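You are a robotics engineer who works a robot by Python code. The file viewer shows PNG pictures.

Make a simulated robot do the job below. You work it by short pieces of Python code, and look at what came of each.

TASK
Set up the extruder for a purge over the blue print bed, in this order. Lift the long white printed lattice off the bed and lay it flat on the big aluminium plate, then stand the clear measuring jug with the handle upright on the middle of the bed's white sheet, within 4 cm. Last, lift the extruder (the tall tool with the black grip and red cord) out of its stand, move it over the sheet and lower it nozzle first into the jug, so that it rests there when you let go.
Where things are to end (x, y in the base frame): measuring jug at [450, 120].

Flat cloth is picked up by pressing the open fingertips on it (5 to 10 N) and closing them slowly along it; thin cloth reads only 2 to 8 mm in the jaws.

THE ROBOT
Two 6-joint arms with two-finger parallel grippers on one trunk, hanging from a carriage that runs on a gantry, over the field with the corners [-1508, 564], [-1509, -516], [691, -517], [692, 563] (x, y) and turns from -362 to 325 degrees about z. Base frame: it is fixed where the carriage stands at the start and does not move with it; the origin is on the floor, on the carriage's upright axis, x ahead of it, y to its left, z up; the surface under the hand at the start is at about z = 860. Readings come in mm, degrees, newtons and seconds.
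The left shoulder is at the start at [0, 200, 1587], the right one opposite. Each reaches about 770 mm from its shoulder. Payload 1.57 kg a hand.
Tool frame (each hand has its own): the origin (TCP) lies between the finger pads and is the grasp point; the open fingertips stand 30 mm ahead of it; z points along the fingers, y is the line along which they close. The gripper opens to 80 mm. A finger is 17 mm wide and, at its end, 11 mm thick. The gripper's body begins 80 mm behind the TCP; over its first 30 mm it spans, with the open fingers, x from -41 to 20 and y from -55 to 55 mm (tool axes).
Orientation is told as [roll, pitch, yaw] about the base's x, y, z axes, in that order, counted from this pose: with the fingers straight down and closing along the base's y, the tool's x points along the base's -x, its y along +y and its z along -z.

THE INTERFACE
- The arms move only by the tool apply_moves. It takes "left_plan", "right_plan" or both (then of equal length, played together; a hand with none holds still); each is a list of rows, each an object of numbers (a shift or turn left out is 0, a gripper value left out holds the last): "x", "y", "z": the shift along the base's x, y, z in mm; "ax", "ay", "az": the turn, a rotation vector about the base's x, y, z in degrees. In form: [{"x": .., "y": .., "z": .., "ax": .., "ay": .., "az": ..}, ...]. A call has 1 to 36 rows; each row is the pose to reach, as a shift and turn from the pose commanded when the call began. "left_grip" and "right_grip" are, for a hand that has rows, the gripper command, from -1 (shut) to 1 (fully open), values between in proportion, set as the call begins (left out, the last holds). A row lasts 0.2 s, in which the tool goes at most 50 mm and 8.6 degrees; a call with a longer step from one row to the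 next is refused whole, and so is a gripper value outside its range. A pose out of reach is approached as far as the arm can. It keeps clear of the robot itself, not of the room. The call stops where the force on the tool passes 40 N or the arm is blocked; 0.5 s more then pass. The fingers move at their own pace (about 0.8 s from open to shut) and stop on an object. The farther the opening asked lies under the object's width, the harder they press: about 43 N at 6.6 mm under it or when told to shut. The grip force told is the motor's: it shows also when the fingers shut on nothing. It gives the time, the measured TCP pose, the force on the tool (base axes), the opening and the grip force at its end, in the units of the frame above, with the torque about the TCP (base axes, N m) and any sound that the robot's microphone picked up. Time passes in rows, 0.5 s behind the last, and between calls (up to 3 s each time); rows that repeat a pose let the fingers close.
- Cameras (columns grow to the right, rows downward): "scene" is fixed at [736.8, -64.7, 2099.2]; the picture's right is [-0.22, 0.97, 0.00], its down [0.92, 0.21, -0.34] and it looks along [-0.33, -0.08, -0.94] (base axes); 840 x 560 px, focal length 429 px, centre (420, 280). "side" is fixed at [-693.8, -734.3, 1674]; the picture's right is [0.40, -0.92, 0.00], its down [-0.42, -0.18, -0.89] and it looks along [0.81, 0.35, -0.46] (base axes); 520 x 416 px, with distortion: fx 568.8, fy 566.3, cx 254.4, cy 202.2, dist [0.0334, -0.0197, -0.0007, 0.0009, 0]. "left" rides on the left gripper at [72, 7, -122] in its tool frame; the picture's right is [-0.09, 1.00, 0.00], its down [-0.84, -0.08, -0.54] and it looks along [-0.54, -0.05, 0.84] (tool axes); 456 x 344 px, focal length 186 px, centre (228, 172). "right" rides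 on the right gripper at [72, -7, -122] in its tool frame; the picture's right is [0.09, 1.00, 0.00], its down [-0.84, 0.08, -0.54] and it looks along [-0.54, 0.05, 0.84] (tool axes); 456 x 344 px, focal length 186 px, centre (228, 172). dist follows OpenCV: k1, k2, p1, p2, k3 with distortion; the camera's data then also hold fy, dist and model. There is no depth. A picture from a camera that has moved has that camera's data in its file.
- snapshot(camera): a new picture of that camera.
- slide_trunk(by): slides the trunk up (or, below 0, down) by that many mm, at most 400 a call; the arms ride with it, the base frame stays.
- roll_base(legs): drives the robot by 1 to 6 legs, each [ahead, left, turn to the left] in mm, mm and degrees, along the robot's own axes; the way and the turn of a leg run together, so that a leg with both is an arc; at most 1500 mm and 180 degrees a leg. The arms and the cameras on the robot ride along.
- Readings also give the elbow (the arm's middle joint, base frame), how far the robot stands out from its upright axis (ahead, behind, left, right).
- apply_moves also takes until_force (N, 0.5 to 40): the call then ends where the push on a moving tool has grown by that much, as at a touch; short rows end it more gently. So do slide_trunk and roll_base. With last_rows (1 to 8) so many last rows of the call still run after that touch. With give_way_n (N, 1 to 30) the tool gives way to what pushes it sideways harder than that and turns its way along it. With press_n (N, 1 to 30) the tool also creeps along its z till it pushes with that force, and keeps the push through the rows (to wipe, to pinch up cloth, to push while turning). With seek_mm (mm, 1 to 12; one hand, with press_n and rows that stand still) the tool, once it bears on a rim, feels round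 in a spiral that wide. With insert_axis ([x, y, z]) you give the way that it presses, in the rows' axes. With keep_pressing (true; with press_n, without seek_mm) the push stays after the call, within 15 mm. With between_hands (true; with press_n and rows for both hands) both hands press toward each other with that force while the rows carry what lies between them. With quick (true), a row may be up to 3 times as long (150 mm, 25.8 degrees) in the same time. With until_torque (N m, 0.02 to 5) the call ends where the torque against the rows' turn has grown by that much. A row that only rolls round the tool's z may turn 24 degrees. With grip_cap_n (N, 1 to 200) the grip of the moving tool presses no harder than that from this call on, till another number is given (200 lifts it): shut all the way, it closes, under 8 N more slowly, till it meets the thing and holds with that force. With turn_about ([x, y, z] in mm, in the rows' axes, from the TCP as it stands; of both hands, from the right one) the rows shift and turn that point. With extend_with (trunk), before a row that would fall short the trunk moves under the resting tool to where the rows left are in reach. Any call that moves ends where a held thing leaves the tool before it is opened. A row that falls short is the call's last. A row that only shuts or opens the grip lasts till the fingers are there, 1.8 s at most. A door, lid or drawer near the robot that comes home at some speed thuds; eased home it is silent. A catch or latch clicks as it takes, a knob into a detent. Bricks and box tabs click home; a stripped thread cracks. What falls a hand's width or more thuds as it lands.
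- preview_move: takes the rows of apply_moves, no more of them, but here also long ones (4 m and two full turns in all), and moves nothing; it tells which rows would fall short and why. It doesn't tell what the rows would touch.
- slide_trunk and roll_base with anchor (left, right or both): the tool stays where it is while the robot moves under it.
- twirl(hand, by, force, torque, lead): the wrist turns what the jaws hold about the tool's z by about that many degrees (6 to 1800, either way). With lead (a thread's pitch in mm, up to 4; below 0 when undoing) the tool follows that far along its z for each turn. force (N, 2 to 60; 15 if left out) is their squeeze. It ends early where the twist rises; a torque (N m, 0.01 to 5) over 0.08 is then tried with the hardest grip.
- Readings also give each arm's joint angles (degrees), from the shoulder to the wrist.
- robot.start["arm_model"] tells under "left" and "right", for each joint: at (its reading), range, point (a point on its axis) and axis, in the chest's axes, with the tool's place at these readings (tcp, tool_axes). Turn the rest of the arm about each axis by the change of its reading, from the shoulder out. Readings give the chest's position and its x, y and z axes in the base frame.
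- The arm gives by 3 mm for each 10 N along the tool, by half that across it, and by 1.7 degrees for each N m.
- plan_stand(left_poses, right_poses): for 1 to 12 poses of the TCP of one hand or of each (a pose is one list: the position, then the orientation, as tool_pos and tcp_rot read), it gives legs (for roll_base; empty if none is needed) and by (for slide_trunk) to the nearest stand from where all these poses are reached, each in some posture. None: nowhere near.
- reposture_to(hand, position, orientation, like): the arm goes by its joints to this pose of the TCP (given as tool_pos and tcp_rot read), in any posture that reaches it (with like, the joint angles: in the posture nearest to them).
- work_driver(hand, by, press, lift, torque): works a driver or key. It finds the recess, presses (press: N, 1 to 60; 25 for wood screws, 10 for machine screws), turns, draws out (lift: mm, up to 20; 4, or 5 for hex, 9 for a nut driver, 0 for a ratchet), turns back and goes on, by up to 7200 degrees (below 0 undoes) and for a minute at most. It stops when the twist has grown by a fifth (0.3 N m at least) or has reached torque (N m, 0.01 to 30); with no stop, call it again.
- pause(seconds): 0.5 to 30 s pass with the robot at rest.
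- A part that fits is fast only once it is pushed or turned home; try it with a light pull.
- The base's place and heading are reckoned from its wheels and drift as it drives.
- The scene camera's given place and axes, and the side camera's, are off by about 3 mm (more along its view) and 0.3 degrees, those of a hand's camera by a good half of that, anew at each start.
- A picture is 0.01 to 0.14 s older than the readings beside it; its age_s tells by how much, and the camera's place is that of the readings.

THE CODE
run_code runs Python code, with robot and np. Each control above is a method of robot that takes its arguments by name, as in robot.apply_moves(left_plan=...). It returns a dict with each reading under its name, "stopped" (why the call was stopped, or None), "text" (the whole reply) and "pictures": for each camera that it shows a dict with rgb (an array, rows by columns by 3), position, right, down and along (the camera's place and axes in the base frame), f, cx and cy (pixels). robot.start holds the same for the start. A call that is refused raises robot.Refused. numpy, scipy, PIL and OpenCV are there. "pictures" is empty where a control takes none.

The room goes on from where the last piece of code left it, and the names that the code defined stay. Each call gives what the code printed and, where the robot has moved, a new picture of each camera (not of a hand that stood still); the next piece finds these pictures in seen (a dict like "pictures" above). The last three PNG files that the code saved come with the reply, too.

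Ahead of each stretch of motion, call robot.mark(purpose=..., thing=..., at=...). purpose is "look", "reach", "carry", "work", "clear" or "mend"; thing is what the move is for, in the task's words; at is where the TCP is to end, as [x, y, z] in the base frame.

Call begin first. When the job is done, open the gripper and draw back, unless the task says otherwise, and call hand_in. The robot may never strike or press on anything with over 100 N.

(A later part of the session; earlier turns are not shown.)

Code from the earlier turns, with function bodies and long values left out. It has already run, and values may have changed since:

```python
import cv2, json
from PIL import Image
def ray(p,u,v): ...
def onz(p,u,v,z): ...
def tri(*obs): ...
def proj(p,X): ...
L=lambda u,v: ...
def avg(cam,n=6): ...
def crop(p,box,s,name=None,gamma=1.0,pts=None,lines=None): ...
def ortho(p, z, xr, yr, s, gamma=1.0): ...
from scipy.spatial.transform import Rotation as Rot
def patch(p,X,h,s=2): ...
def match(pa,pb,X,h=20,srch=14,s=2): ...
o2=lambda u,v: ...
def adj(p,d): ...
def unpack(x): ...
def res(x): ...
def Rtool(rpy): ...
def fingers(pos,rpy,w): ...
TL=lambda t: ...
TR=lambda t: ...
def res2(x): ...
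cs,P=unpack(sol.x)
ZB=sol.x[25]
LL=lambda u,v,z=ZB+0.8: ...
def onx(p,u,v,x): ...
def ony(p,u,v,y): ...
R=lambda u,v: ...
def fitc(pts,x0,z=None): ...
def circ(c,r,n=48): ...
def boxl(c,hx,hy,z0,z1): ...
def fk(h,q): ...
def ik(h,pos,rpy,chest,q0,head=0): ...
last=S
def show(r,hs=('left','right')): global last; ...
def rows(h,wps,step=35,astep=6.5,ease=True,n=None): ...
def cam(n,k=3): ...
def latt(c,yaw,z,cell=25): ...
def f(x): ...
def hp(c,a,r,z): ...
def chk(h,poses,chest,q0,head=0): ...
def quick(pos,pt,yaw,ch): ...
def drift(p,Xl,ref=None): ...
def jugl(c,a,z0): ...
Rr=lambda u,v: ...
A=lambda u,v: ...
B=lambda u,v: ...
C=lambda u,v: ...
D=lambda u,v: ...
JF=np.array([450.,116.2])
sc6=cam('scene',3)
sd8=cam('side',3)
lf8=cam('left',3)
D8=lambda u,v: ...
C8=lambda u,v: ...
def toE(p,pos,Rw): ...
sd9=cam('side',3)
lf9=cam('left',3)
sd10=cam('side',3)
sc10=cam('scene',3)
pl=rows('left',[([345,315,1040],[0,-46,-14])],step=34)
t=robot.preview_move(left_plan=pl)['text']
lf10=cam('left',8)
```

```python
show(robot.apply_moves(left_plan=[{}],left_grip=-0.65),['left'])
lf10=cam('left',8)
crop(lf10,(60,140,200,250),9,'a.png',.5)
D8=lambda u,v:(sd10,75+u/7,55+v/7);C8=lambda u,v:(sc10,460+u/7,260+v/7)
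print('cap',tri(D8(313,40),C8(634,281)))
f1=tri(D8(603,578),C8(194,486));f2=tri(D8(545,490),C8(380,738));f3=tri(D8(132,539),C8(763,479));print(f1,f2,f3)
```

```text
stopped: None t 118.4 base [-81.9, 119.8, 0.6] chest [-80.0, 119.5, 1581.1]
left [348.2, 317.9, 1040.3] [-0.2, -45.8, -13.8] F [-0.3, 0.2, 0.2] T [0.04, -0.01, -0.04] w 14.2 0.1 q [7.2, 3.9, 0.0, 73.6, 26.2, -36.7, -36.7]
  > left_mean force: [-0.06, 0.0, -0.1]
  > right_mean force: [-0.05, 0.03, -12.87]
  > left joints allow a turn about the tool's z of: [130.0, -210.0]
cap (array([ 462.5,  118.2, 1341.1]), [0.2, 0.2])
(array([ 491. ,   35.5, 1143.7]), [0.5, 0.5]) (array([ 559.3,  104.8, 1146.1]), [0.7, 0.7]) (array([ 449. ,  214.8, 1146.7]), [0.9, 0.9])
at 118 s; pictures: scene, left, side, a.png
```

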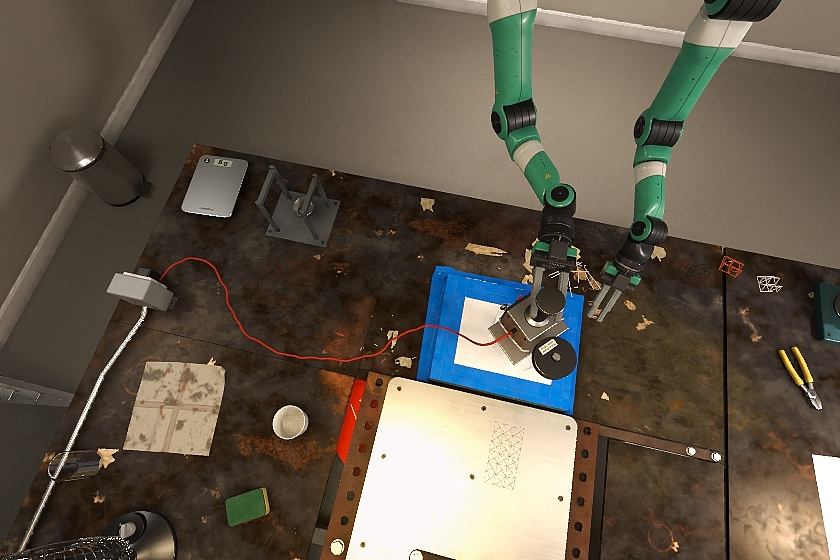

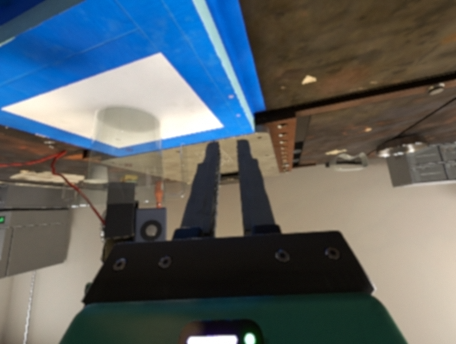

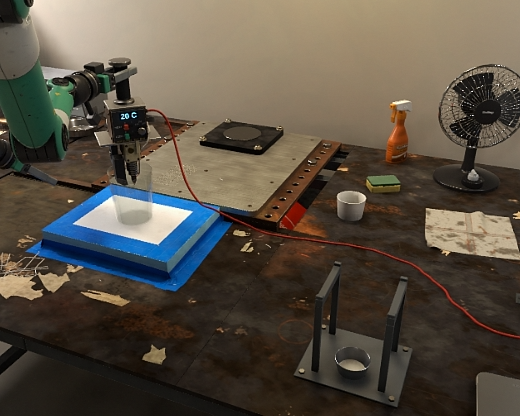

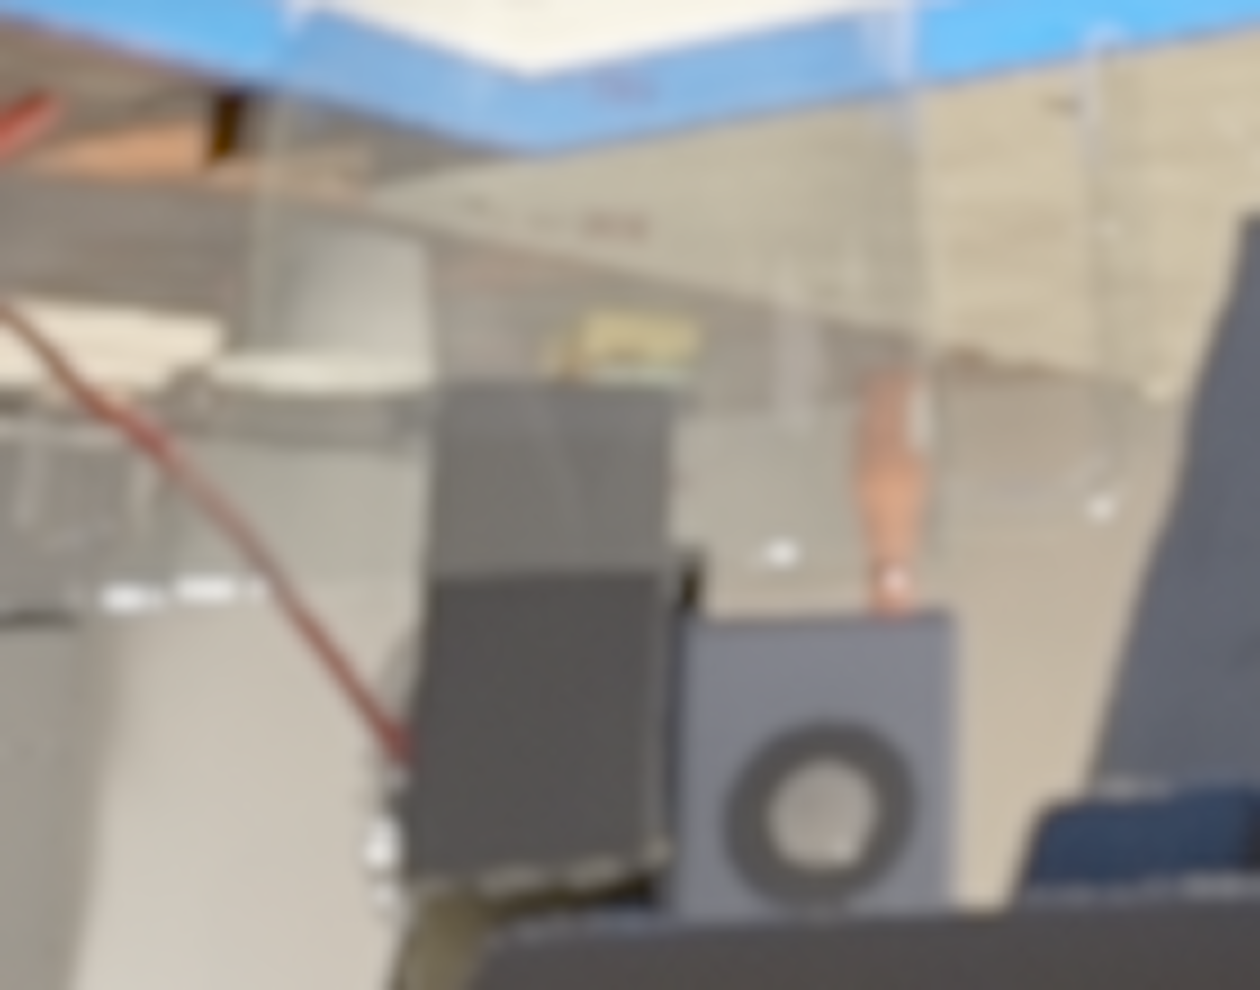

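```python
# register this hand-camera picture to the sheet corners
g=lf10['rgbf']
crop(lf10,(0,40,240,160),5,'a.png',1,pts=P[17:21])
Re=Rot.from_euler('z',45.3,degrees=True).as_matrix();Oe=np.array([464.3,119.2,1314.5])
EL_=toE(lf10,Oe,Re);ES=toE(sd10,Oe,Re)
Lq=lambda u,v:(EL_,60+u/9,140+v/9)
for nm,q in (('duct front low',(433,400)),('duct front hi',(405,880)),('duct rear',(668,440)),('fan front',(685,625)),('fan rear low',(955,610)),('fan rear hi',(950,900))):
    print(nm,[ony(*Lq(*q),yy) for yy in (38,44)])
for q in [(245,330),(935,330),(940,540),(912,20),(285,20)]:
    print('jug edge',ony(*Lq(*q),8))
print('jug centre in E',Re.T@(np.r_[JF,1055]-Oe))
def bx(x0,x1,y0,y1,z0,z1): return [l@Re.T+Oe for l in boxl(np.array([(x0+x1)/2,(y0+y1)/2]),(x1-x0)/2,(y1-y0)/2,z0,z1)]
crop(sd10,(100,135,150,195),18,'b.png',.5,lines=bx(-1,40,24,40,-251,-175))
crop(sd10,(100,135,150,195),18,'c.png',.5)
```

```text
duct front low [array([ -36.1,   38. , -286.4]), array([ -35.5,   44. , -285.5])]
duct front hi [array([ -35.6,   38. , -215.3]), array([ -35. ,   44. , -215.8])]
duct rear [array([  -3.3,   38. , -279.9]), array([  -3.4,   44. , -279.2])]
fan front [array([ 1.000e-01,  3.800e+01, -2.501e+02]), array([   0. ,   44. , -249.9])]
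fan rear low [array([  41.8,   38. , -250.3]), array([  40.9,   44. , -250.1])]
fan rear hi [array([  41.2,   38. , -202.9]), array([  40.2,   44. , -203.7])]
jug edge [ -65.7    8.  -302.3]
jug edge [  42.7    8.  -305. ]
jug edge [  43.8    8.  -264.5]
jug edge [  38.     8.  -368.2]
jug edge [ -64.     8.  -356.4]
jug centre in E [ -12.19094267    8.05424837 -259.5       ]
at 118 s; pictures: a.png, b.png, c.png
```

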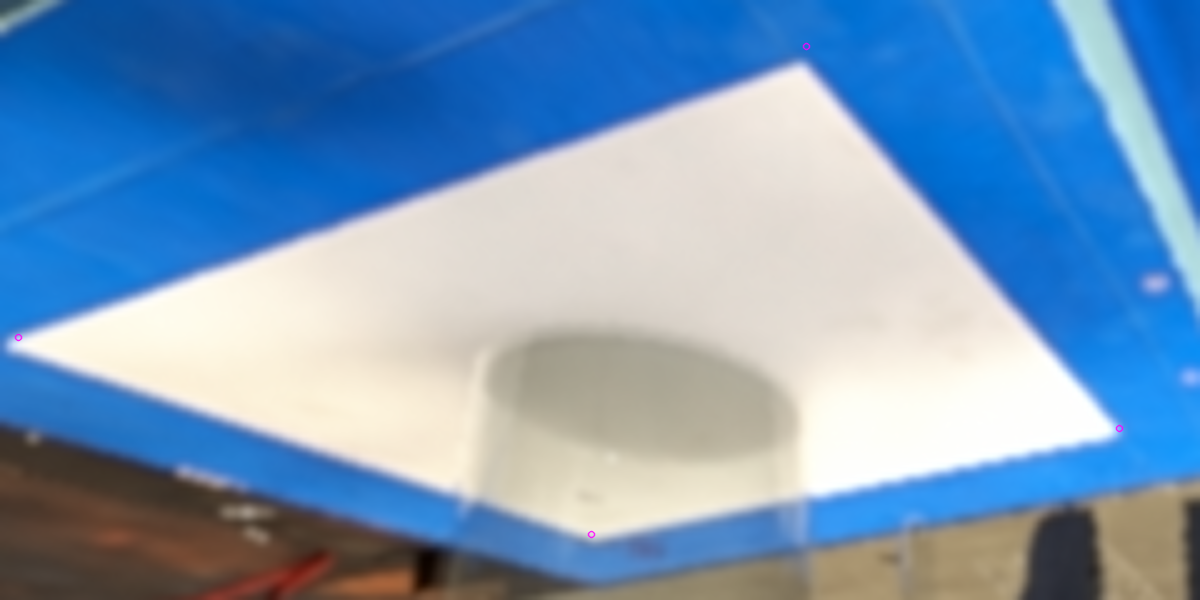

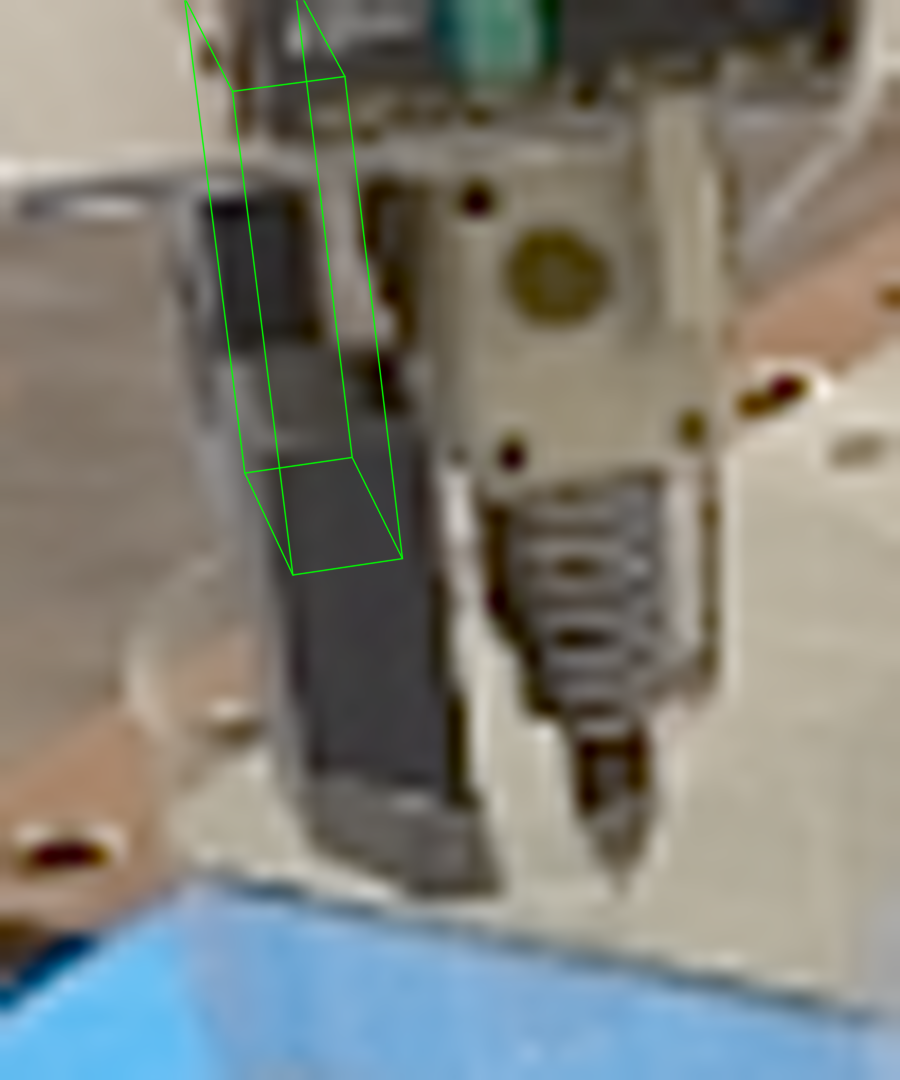

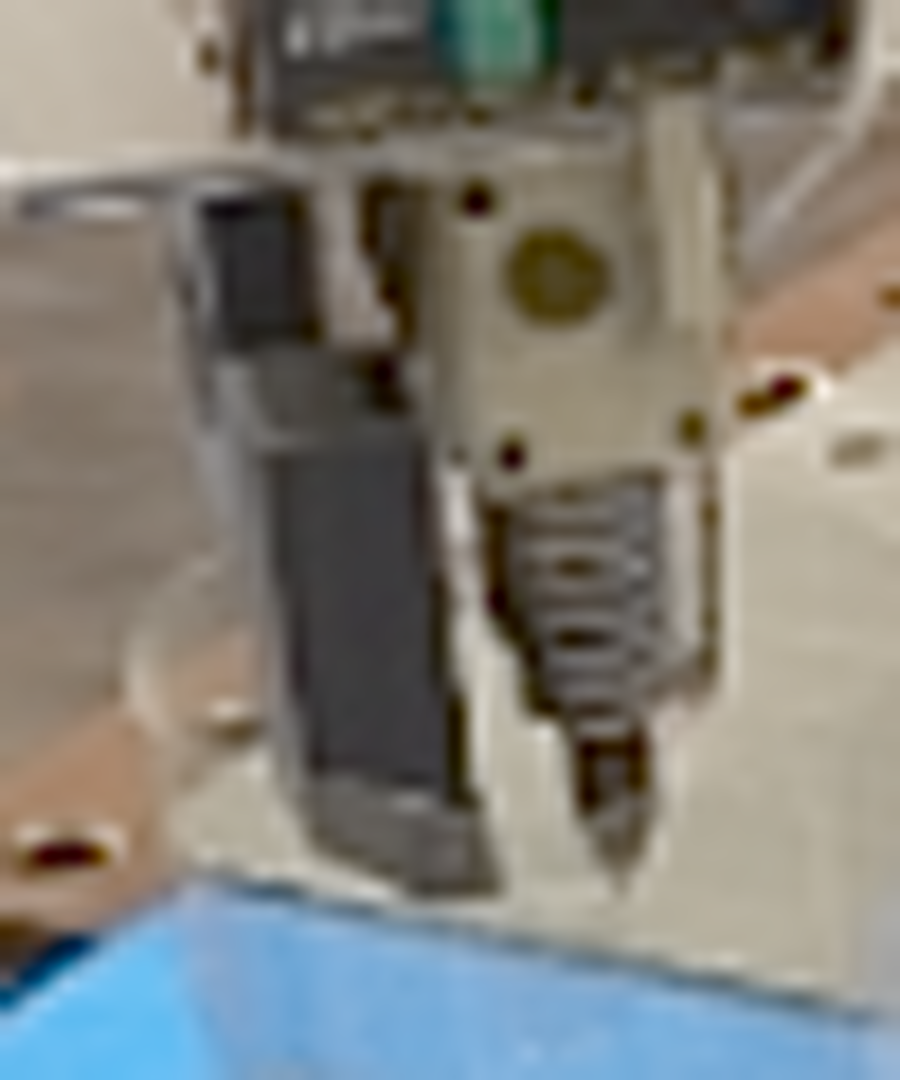

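```python
robot.mark(purpose='carry',thing='extruder',at=[461,109,1227])
show(robot.apply_moves(right_plan=[dict(x=-1.8*a,y=-11.8*a,ay=.5*a,z=-4*a) for a in (.25,.6,.9,1)]),['right'])
def views():
    global lfx,sdx,scx
    lfx=cam('left',6);sdx=cam('side',4);scx=cam('scene',3)
    crop(lfx,(60,110,200,250),7,'a.png',.5)
    crop(sdx,(90,100,170,235),9,'b.png',.6,lines=jugl(JF,38,ZB)[:2])
views()
```

```text
stopped: None t 119.9 base [-81.9, 119.8, 0.6] chest [-80.0, 119.5, 1581.1]
right [461.5, 108.6, 1311.5] [6.7, -89.5, -6.8] F [0.7, 0.5, -13.5] T [-0.11, 0.05, -0.04] w 34.4 42.9 q [-30.4, 19.0, 0.0, 81.4, -72.3, -32.3, 69.6]
  > right joints allow a turn about the tool's z of: [100.0, -240.0]
at 120 s; pictures: scene, right, side, a.png, b.png
```

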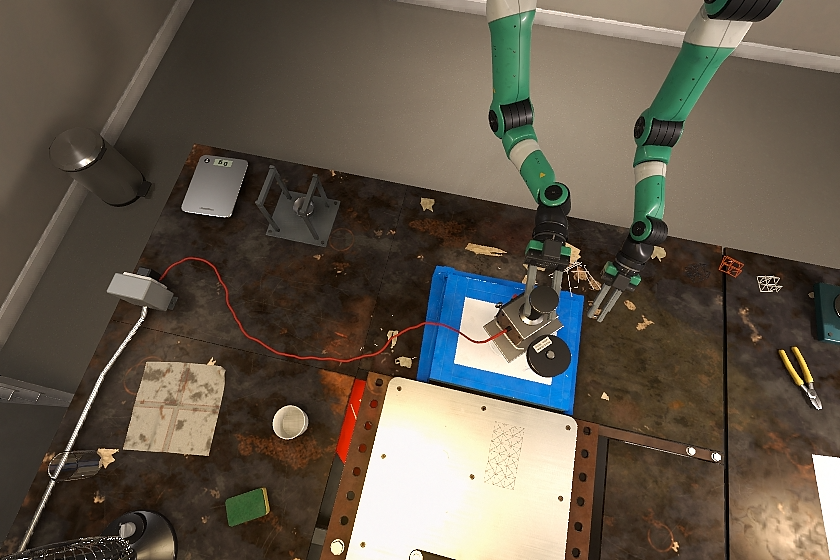

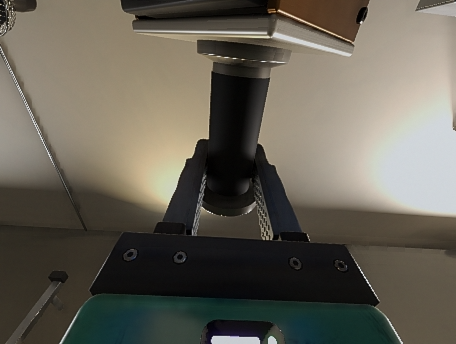

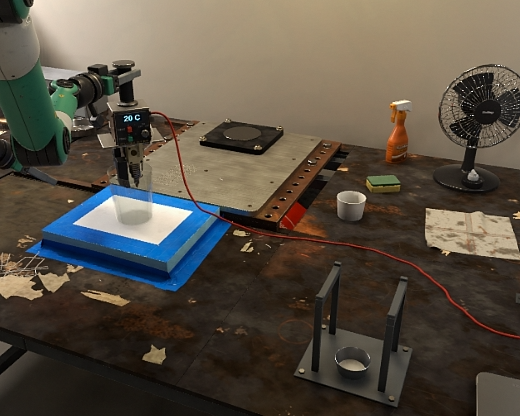

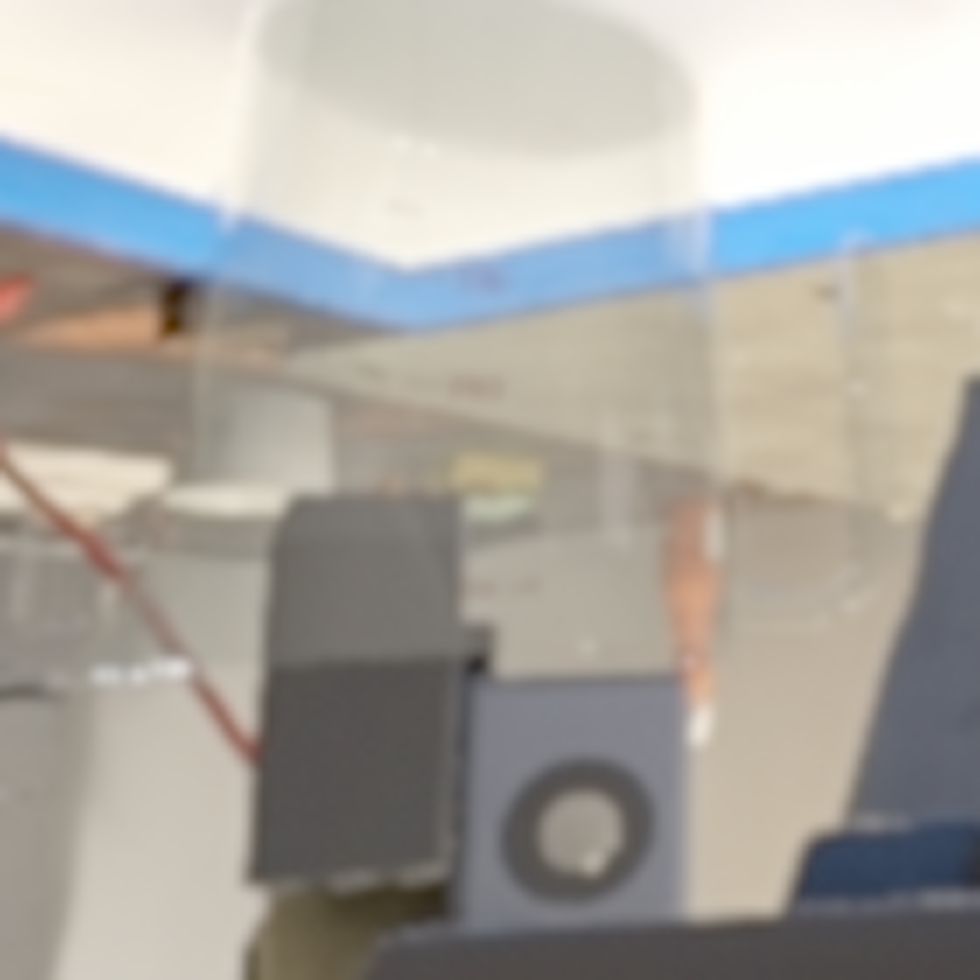

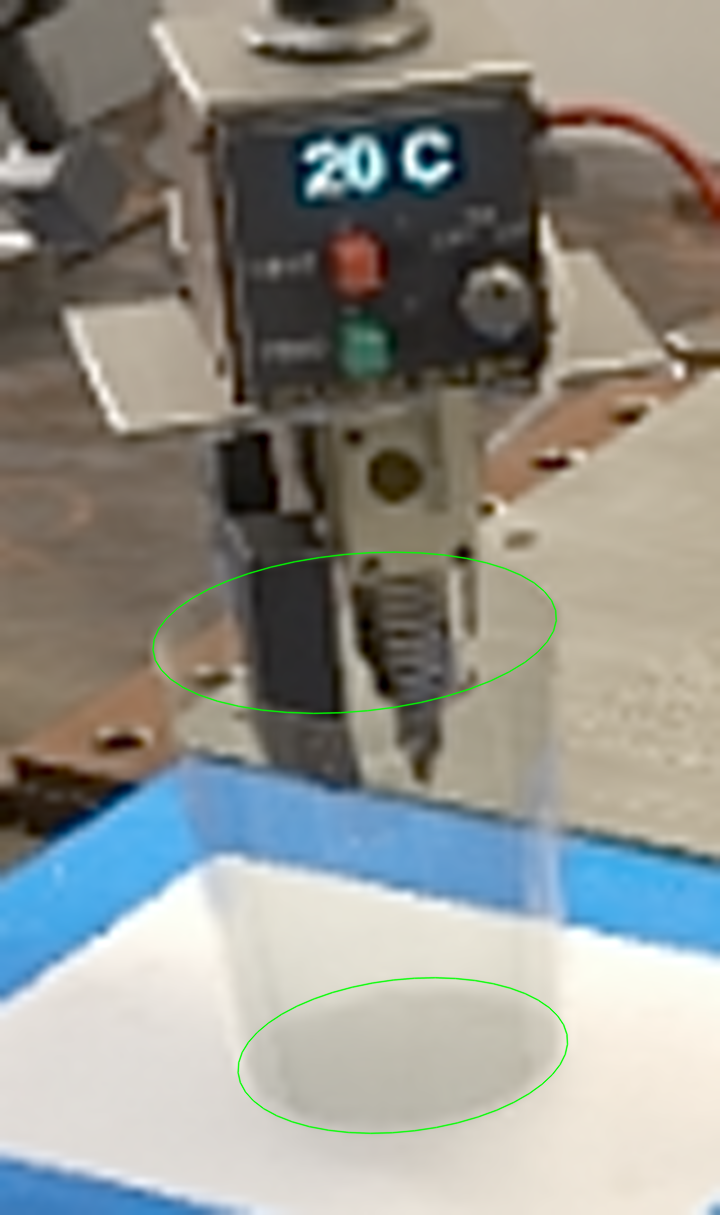

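```python
zs=[2,4,6,8,10,13,17,22,27,30,33,36,40,45,50,55,60,64,68,71,74,76,78,80,82,83.5,85,86.5,88,89.5]
show(robot.apply_moves(right_plan=[dict(z=-z) for z in zs],until_force=3),['right'])
views()
```

```text
stopped: stopped in row 21 (right hand): the force on the tool changed by as much as was asked; the commanded pose now lies on the row's line, as far along as the tool got t 124.6 base [-81.9, 119.8, 0.6] chest [-79.9, 119.5, 1581.1]
right [461.5, 107.8, 1246.5] [-12.6, -89.6, 12.8] F [0.8, 0.0, -10.7] T [-0.16, 0.03, -0.01] w 34.4 43.0 q [-30.2, 20.5, 0.0, 63.0, -100.1, -30.9, 101.8]
  > right joints allow a turn about the tool's z of: [70.0, -270.0]
  > stopped in row 21 (right hand): the force on the tool changed by as much as was asked; the commanded pose now lies on the row's line, as far along as the tool got
at 125 s; pictures: scene, right, side, a.png, b.png
```

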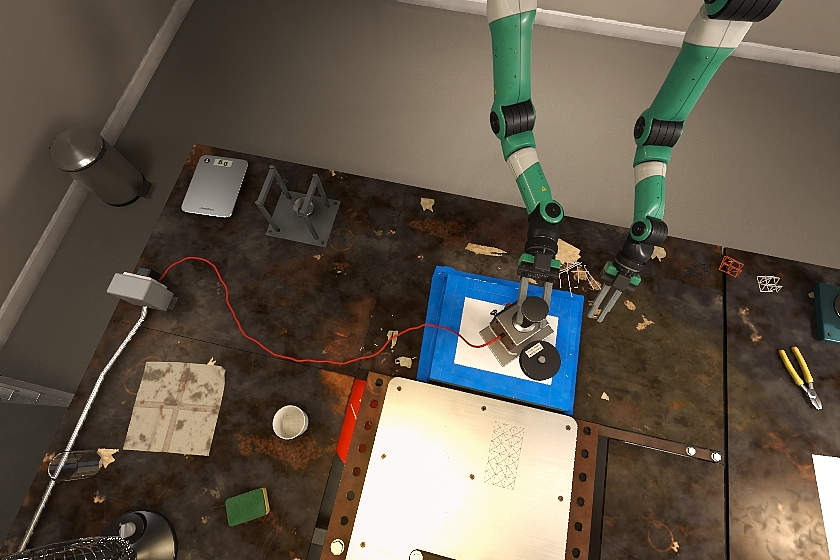

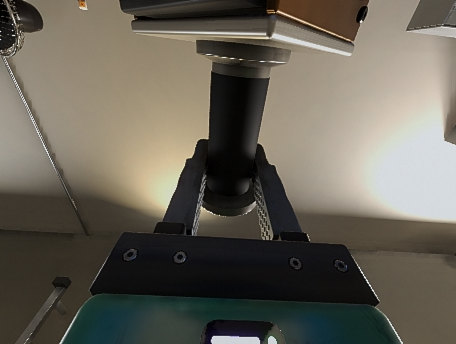

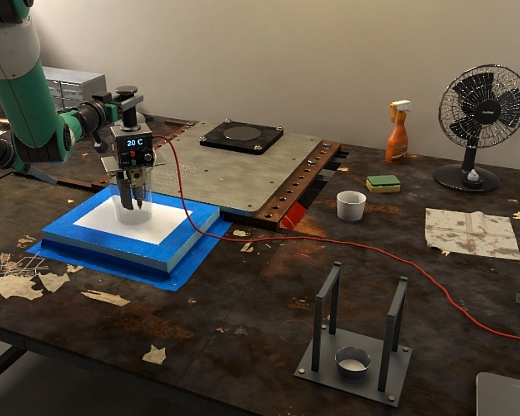

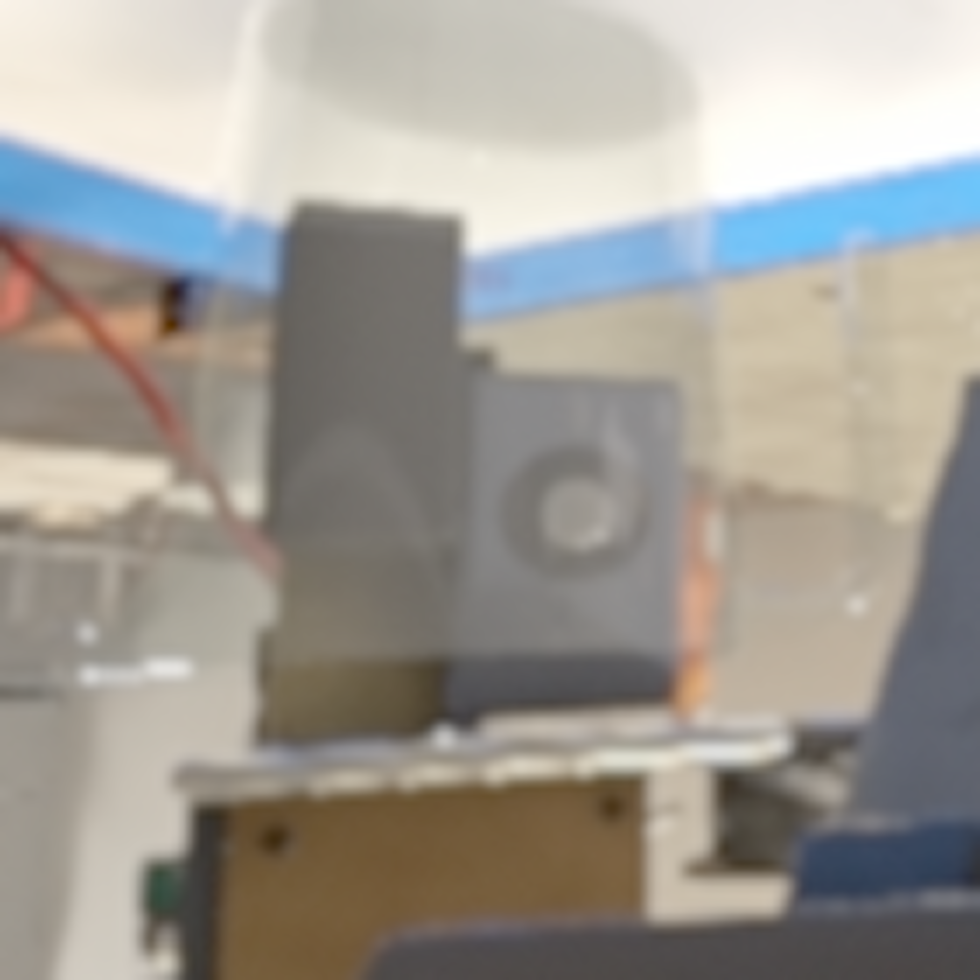

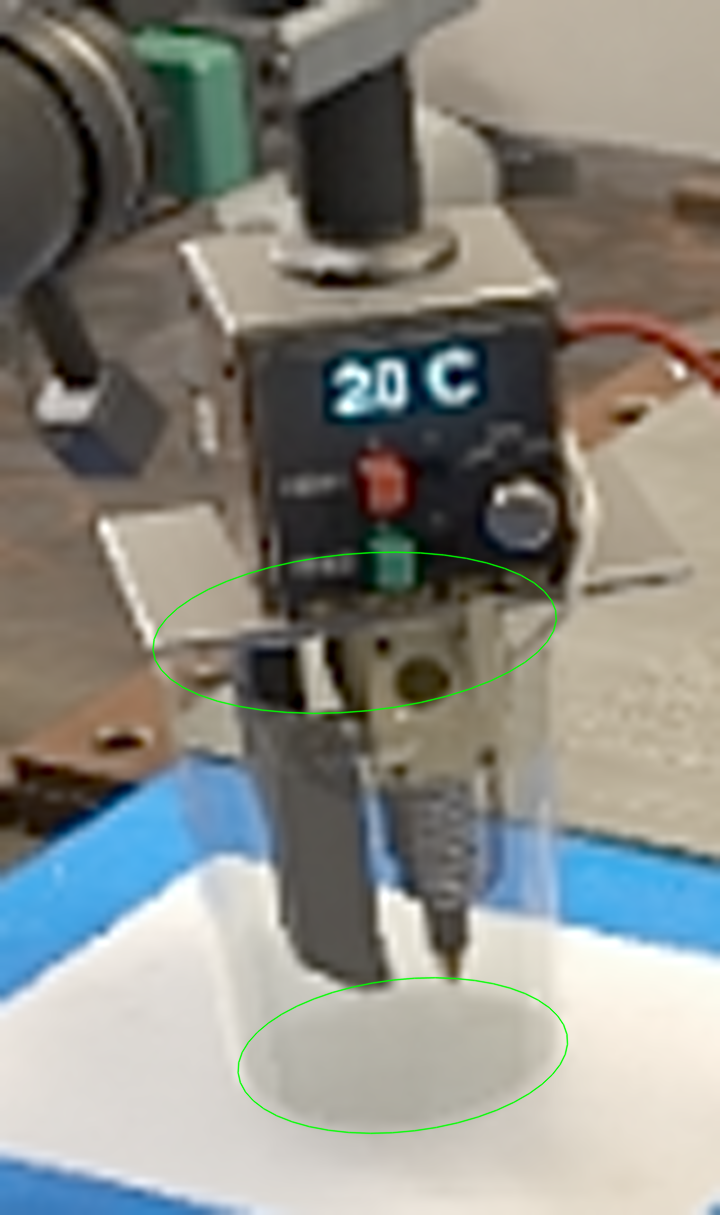

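```python
r=robot.pause(seconds=1.0);show(r,['right'])
def shift(pa,pb,box,ch=2):
    x0,y0,x1,y1=box
    a=pa['rgbf'][y0:y1,x0:x1].mean(2).astype(np.float32);b=pb['rgbf'][y0:y1,x0:x1].mean(2).astype(np.float32)
    M=np.eye(2,3,dtype=np.float32)
    try:
        cc,M=cv2.findTransformECC(a,b,M,cv2.MOTION_TRANSLATION,(3,100,1e-6),None,1);return M[:,2].round(2),round(cc,2)
    except Exception as e: return 'fail'
Image.fromarray(np.vstack([crop(p,(60,95,200,150),9,None,1.3) for p in (lf10,lfx)])).save('a.png')
Image.fromarray(np.vstack([crop(p,(100,185,165,232),14,None,1.3,lines=jugl(JF,38,ZB)[1:2]) for p in (sd10,sdx)])).save('b.png')
crop(scx,(470,285,570,390),10,'c.png',.8,lines=jugl(JF,38,ZB)[:2])
```

```text
stopped: None t 125.6 base [-81.9, 119.8, 0.6] chest [-79.9, 119.5, 1581.1]
right [461.4, 107.8, 1246.6] [-11.2, -89.7, 11.3] F [0.4, 0.6, -11.7] T [-0.18, -0.01, -0.03] w 34.4 42.9 q [-30.2, 20.5, 0.0, 63.0, -100.1, -31.0, 101.9]
  > left_mean force: [0.07, -0.24, 0.12]
  > right_mean force: [0.3, 0.23, -10.65]
at 126 s; pictures: scene, side, a.png, b.png, c.png
```

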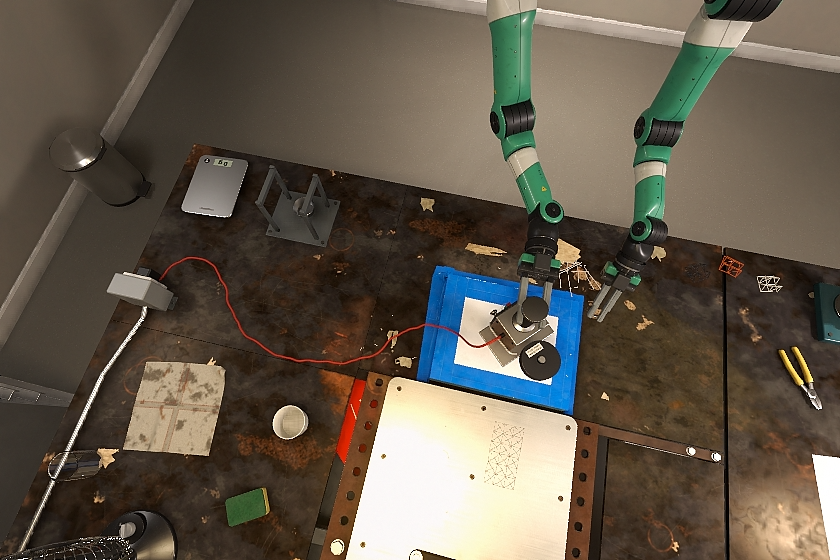

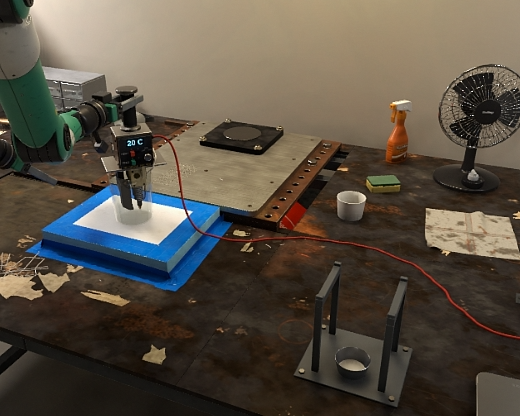

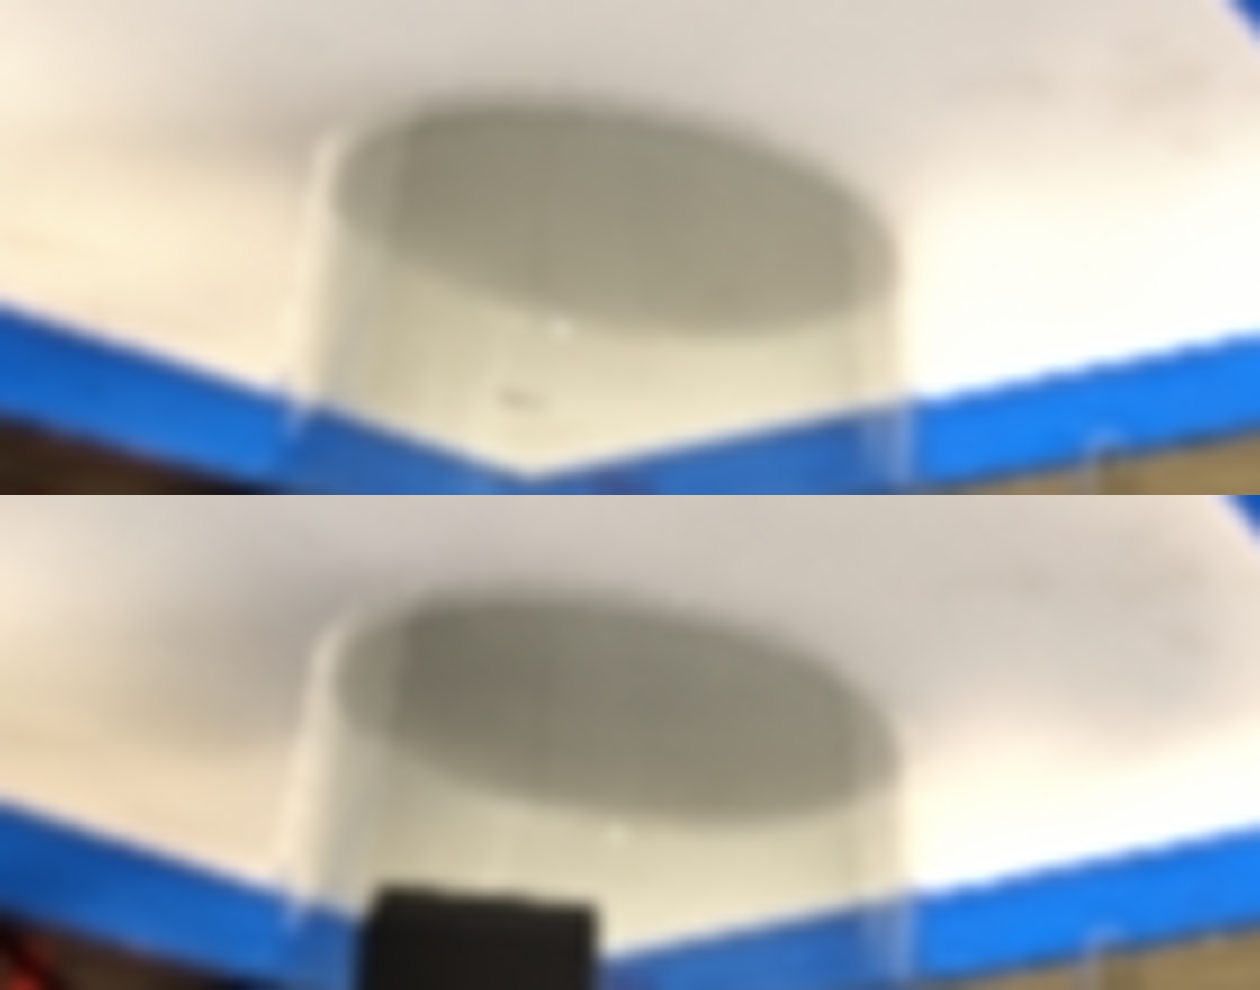

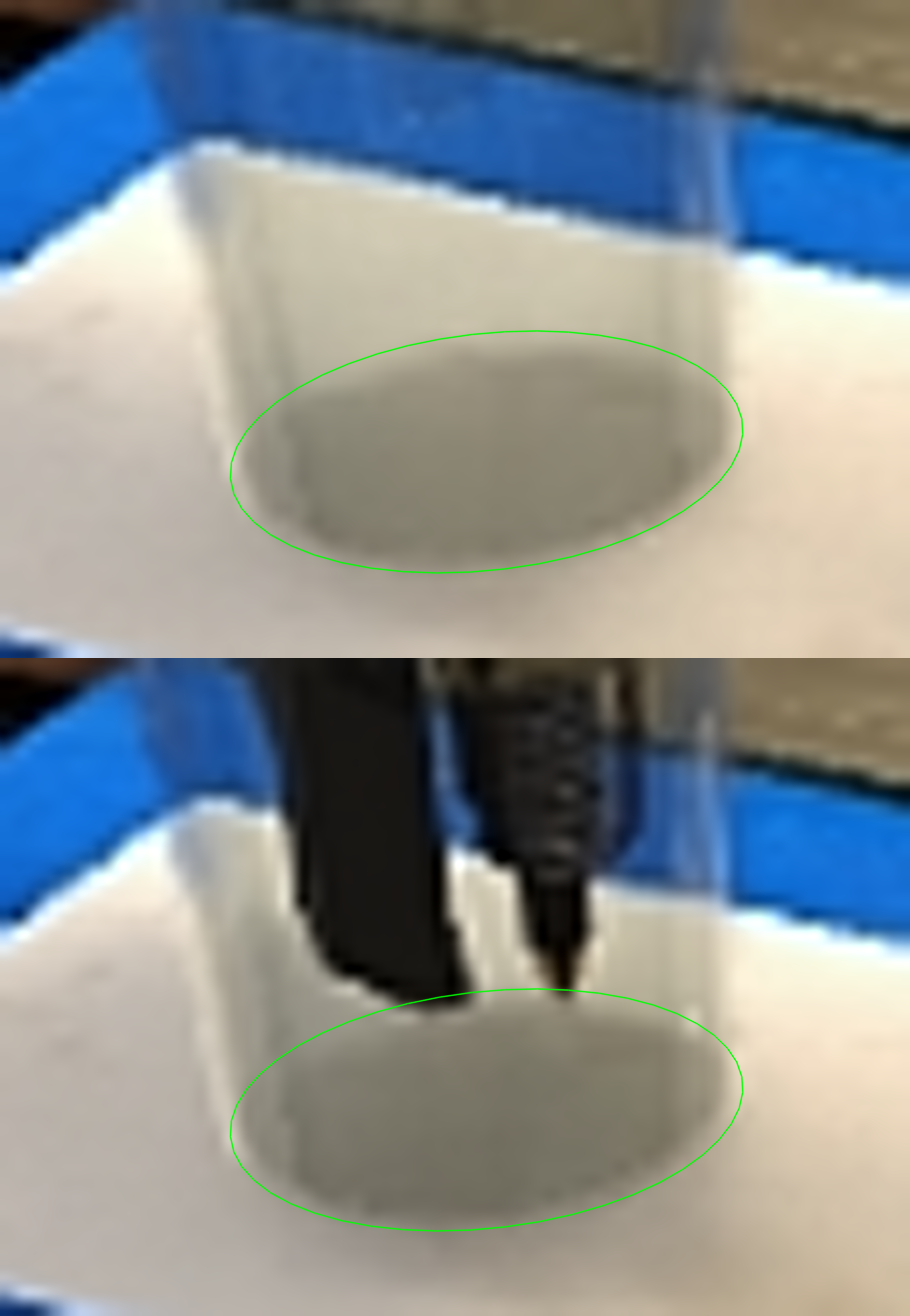

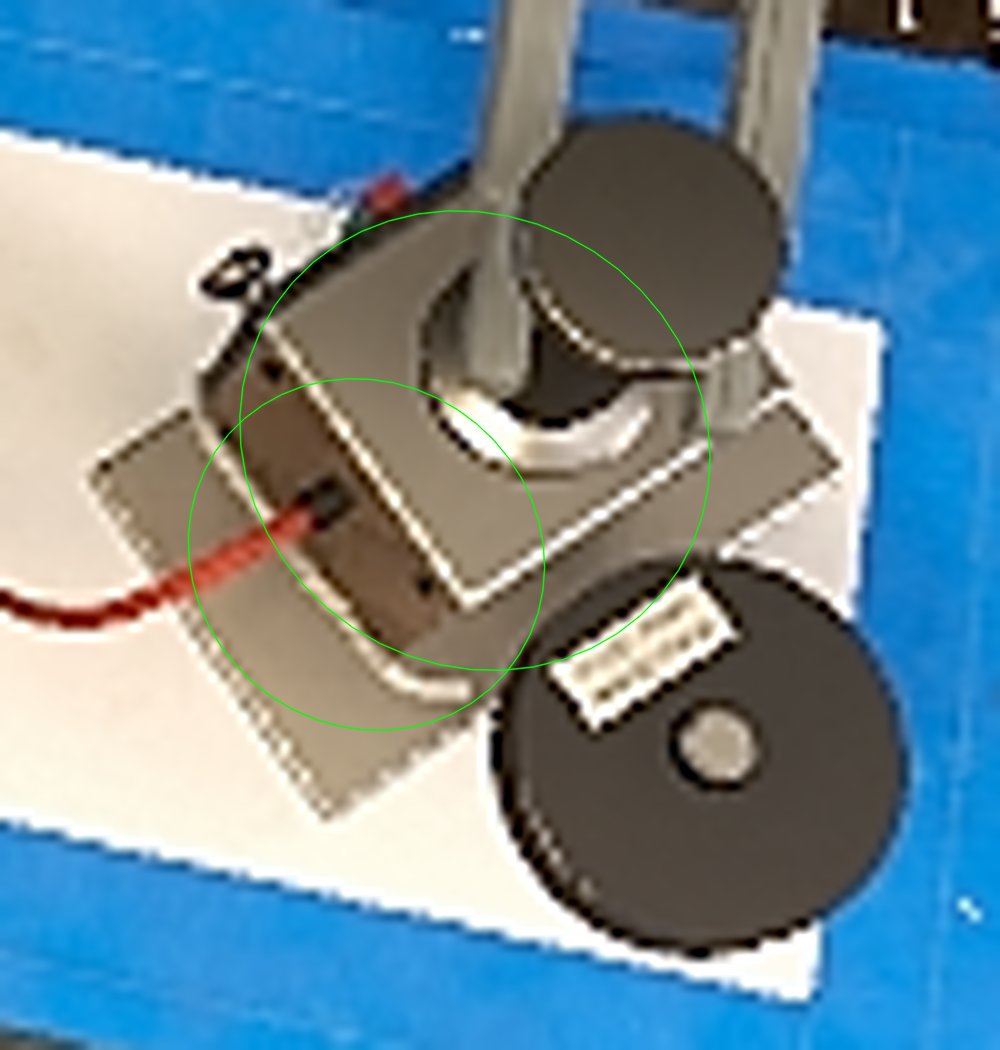

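```python
show(robot.apply_moves(right_plan=[dict(z=-1),dict(z=-2),dict(z=-2),dict(z=-2)]),['right'])
lfy,sdy=lfx,sdx
views()
```

```text
stopped: None t 126.5 base [-81.9, 119.8, 0.6] chest [-79.8, 119.5, 1581.2]
right [462.6, 109.5, 1247.1] [-36.3, -89.2, 36.1] F [0.8, 0.0, -6.0] T [-0.37, 0.18, -0.05] w 34.4 42.8 q [-30.3, 20.8, 0.0, 62.6, -99.7, -31.1, 101.2]
  > left_mean force: [-0.03, 0.12, 0.03]
  > right_mean force: [-0.15, 0.26, -7.12]
  > right joints allow a turn about the tool's z of: [70.0, -270.0]
at 126 s; pictures: scene, right, side, a.png, b.png
```

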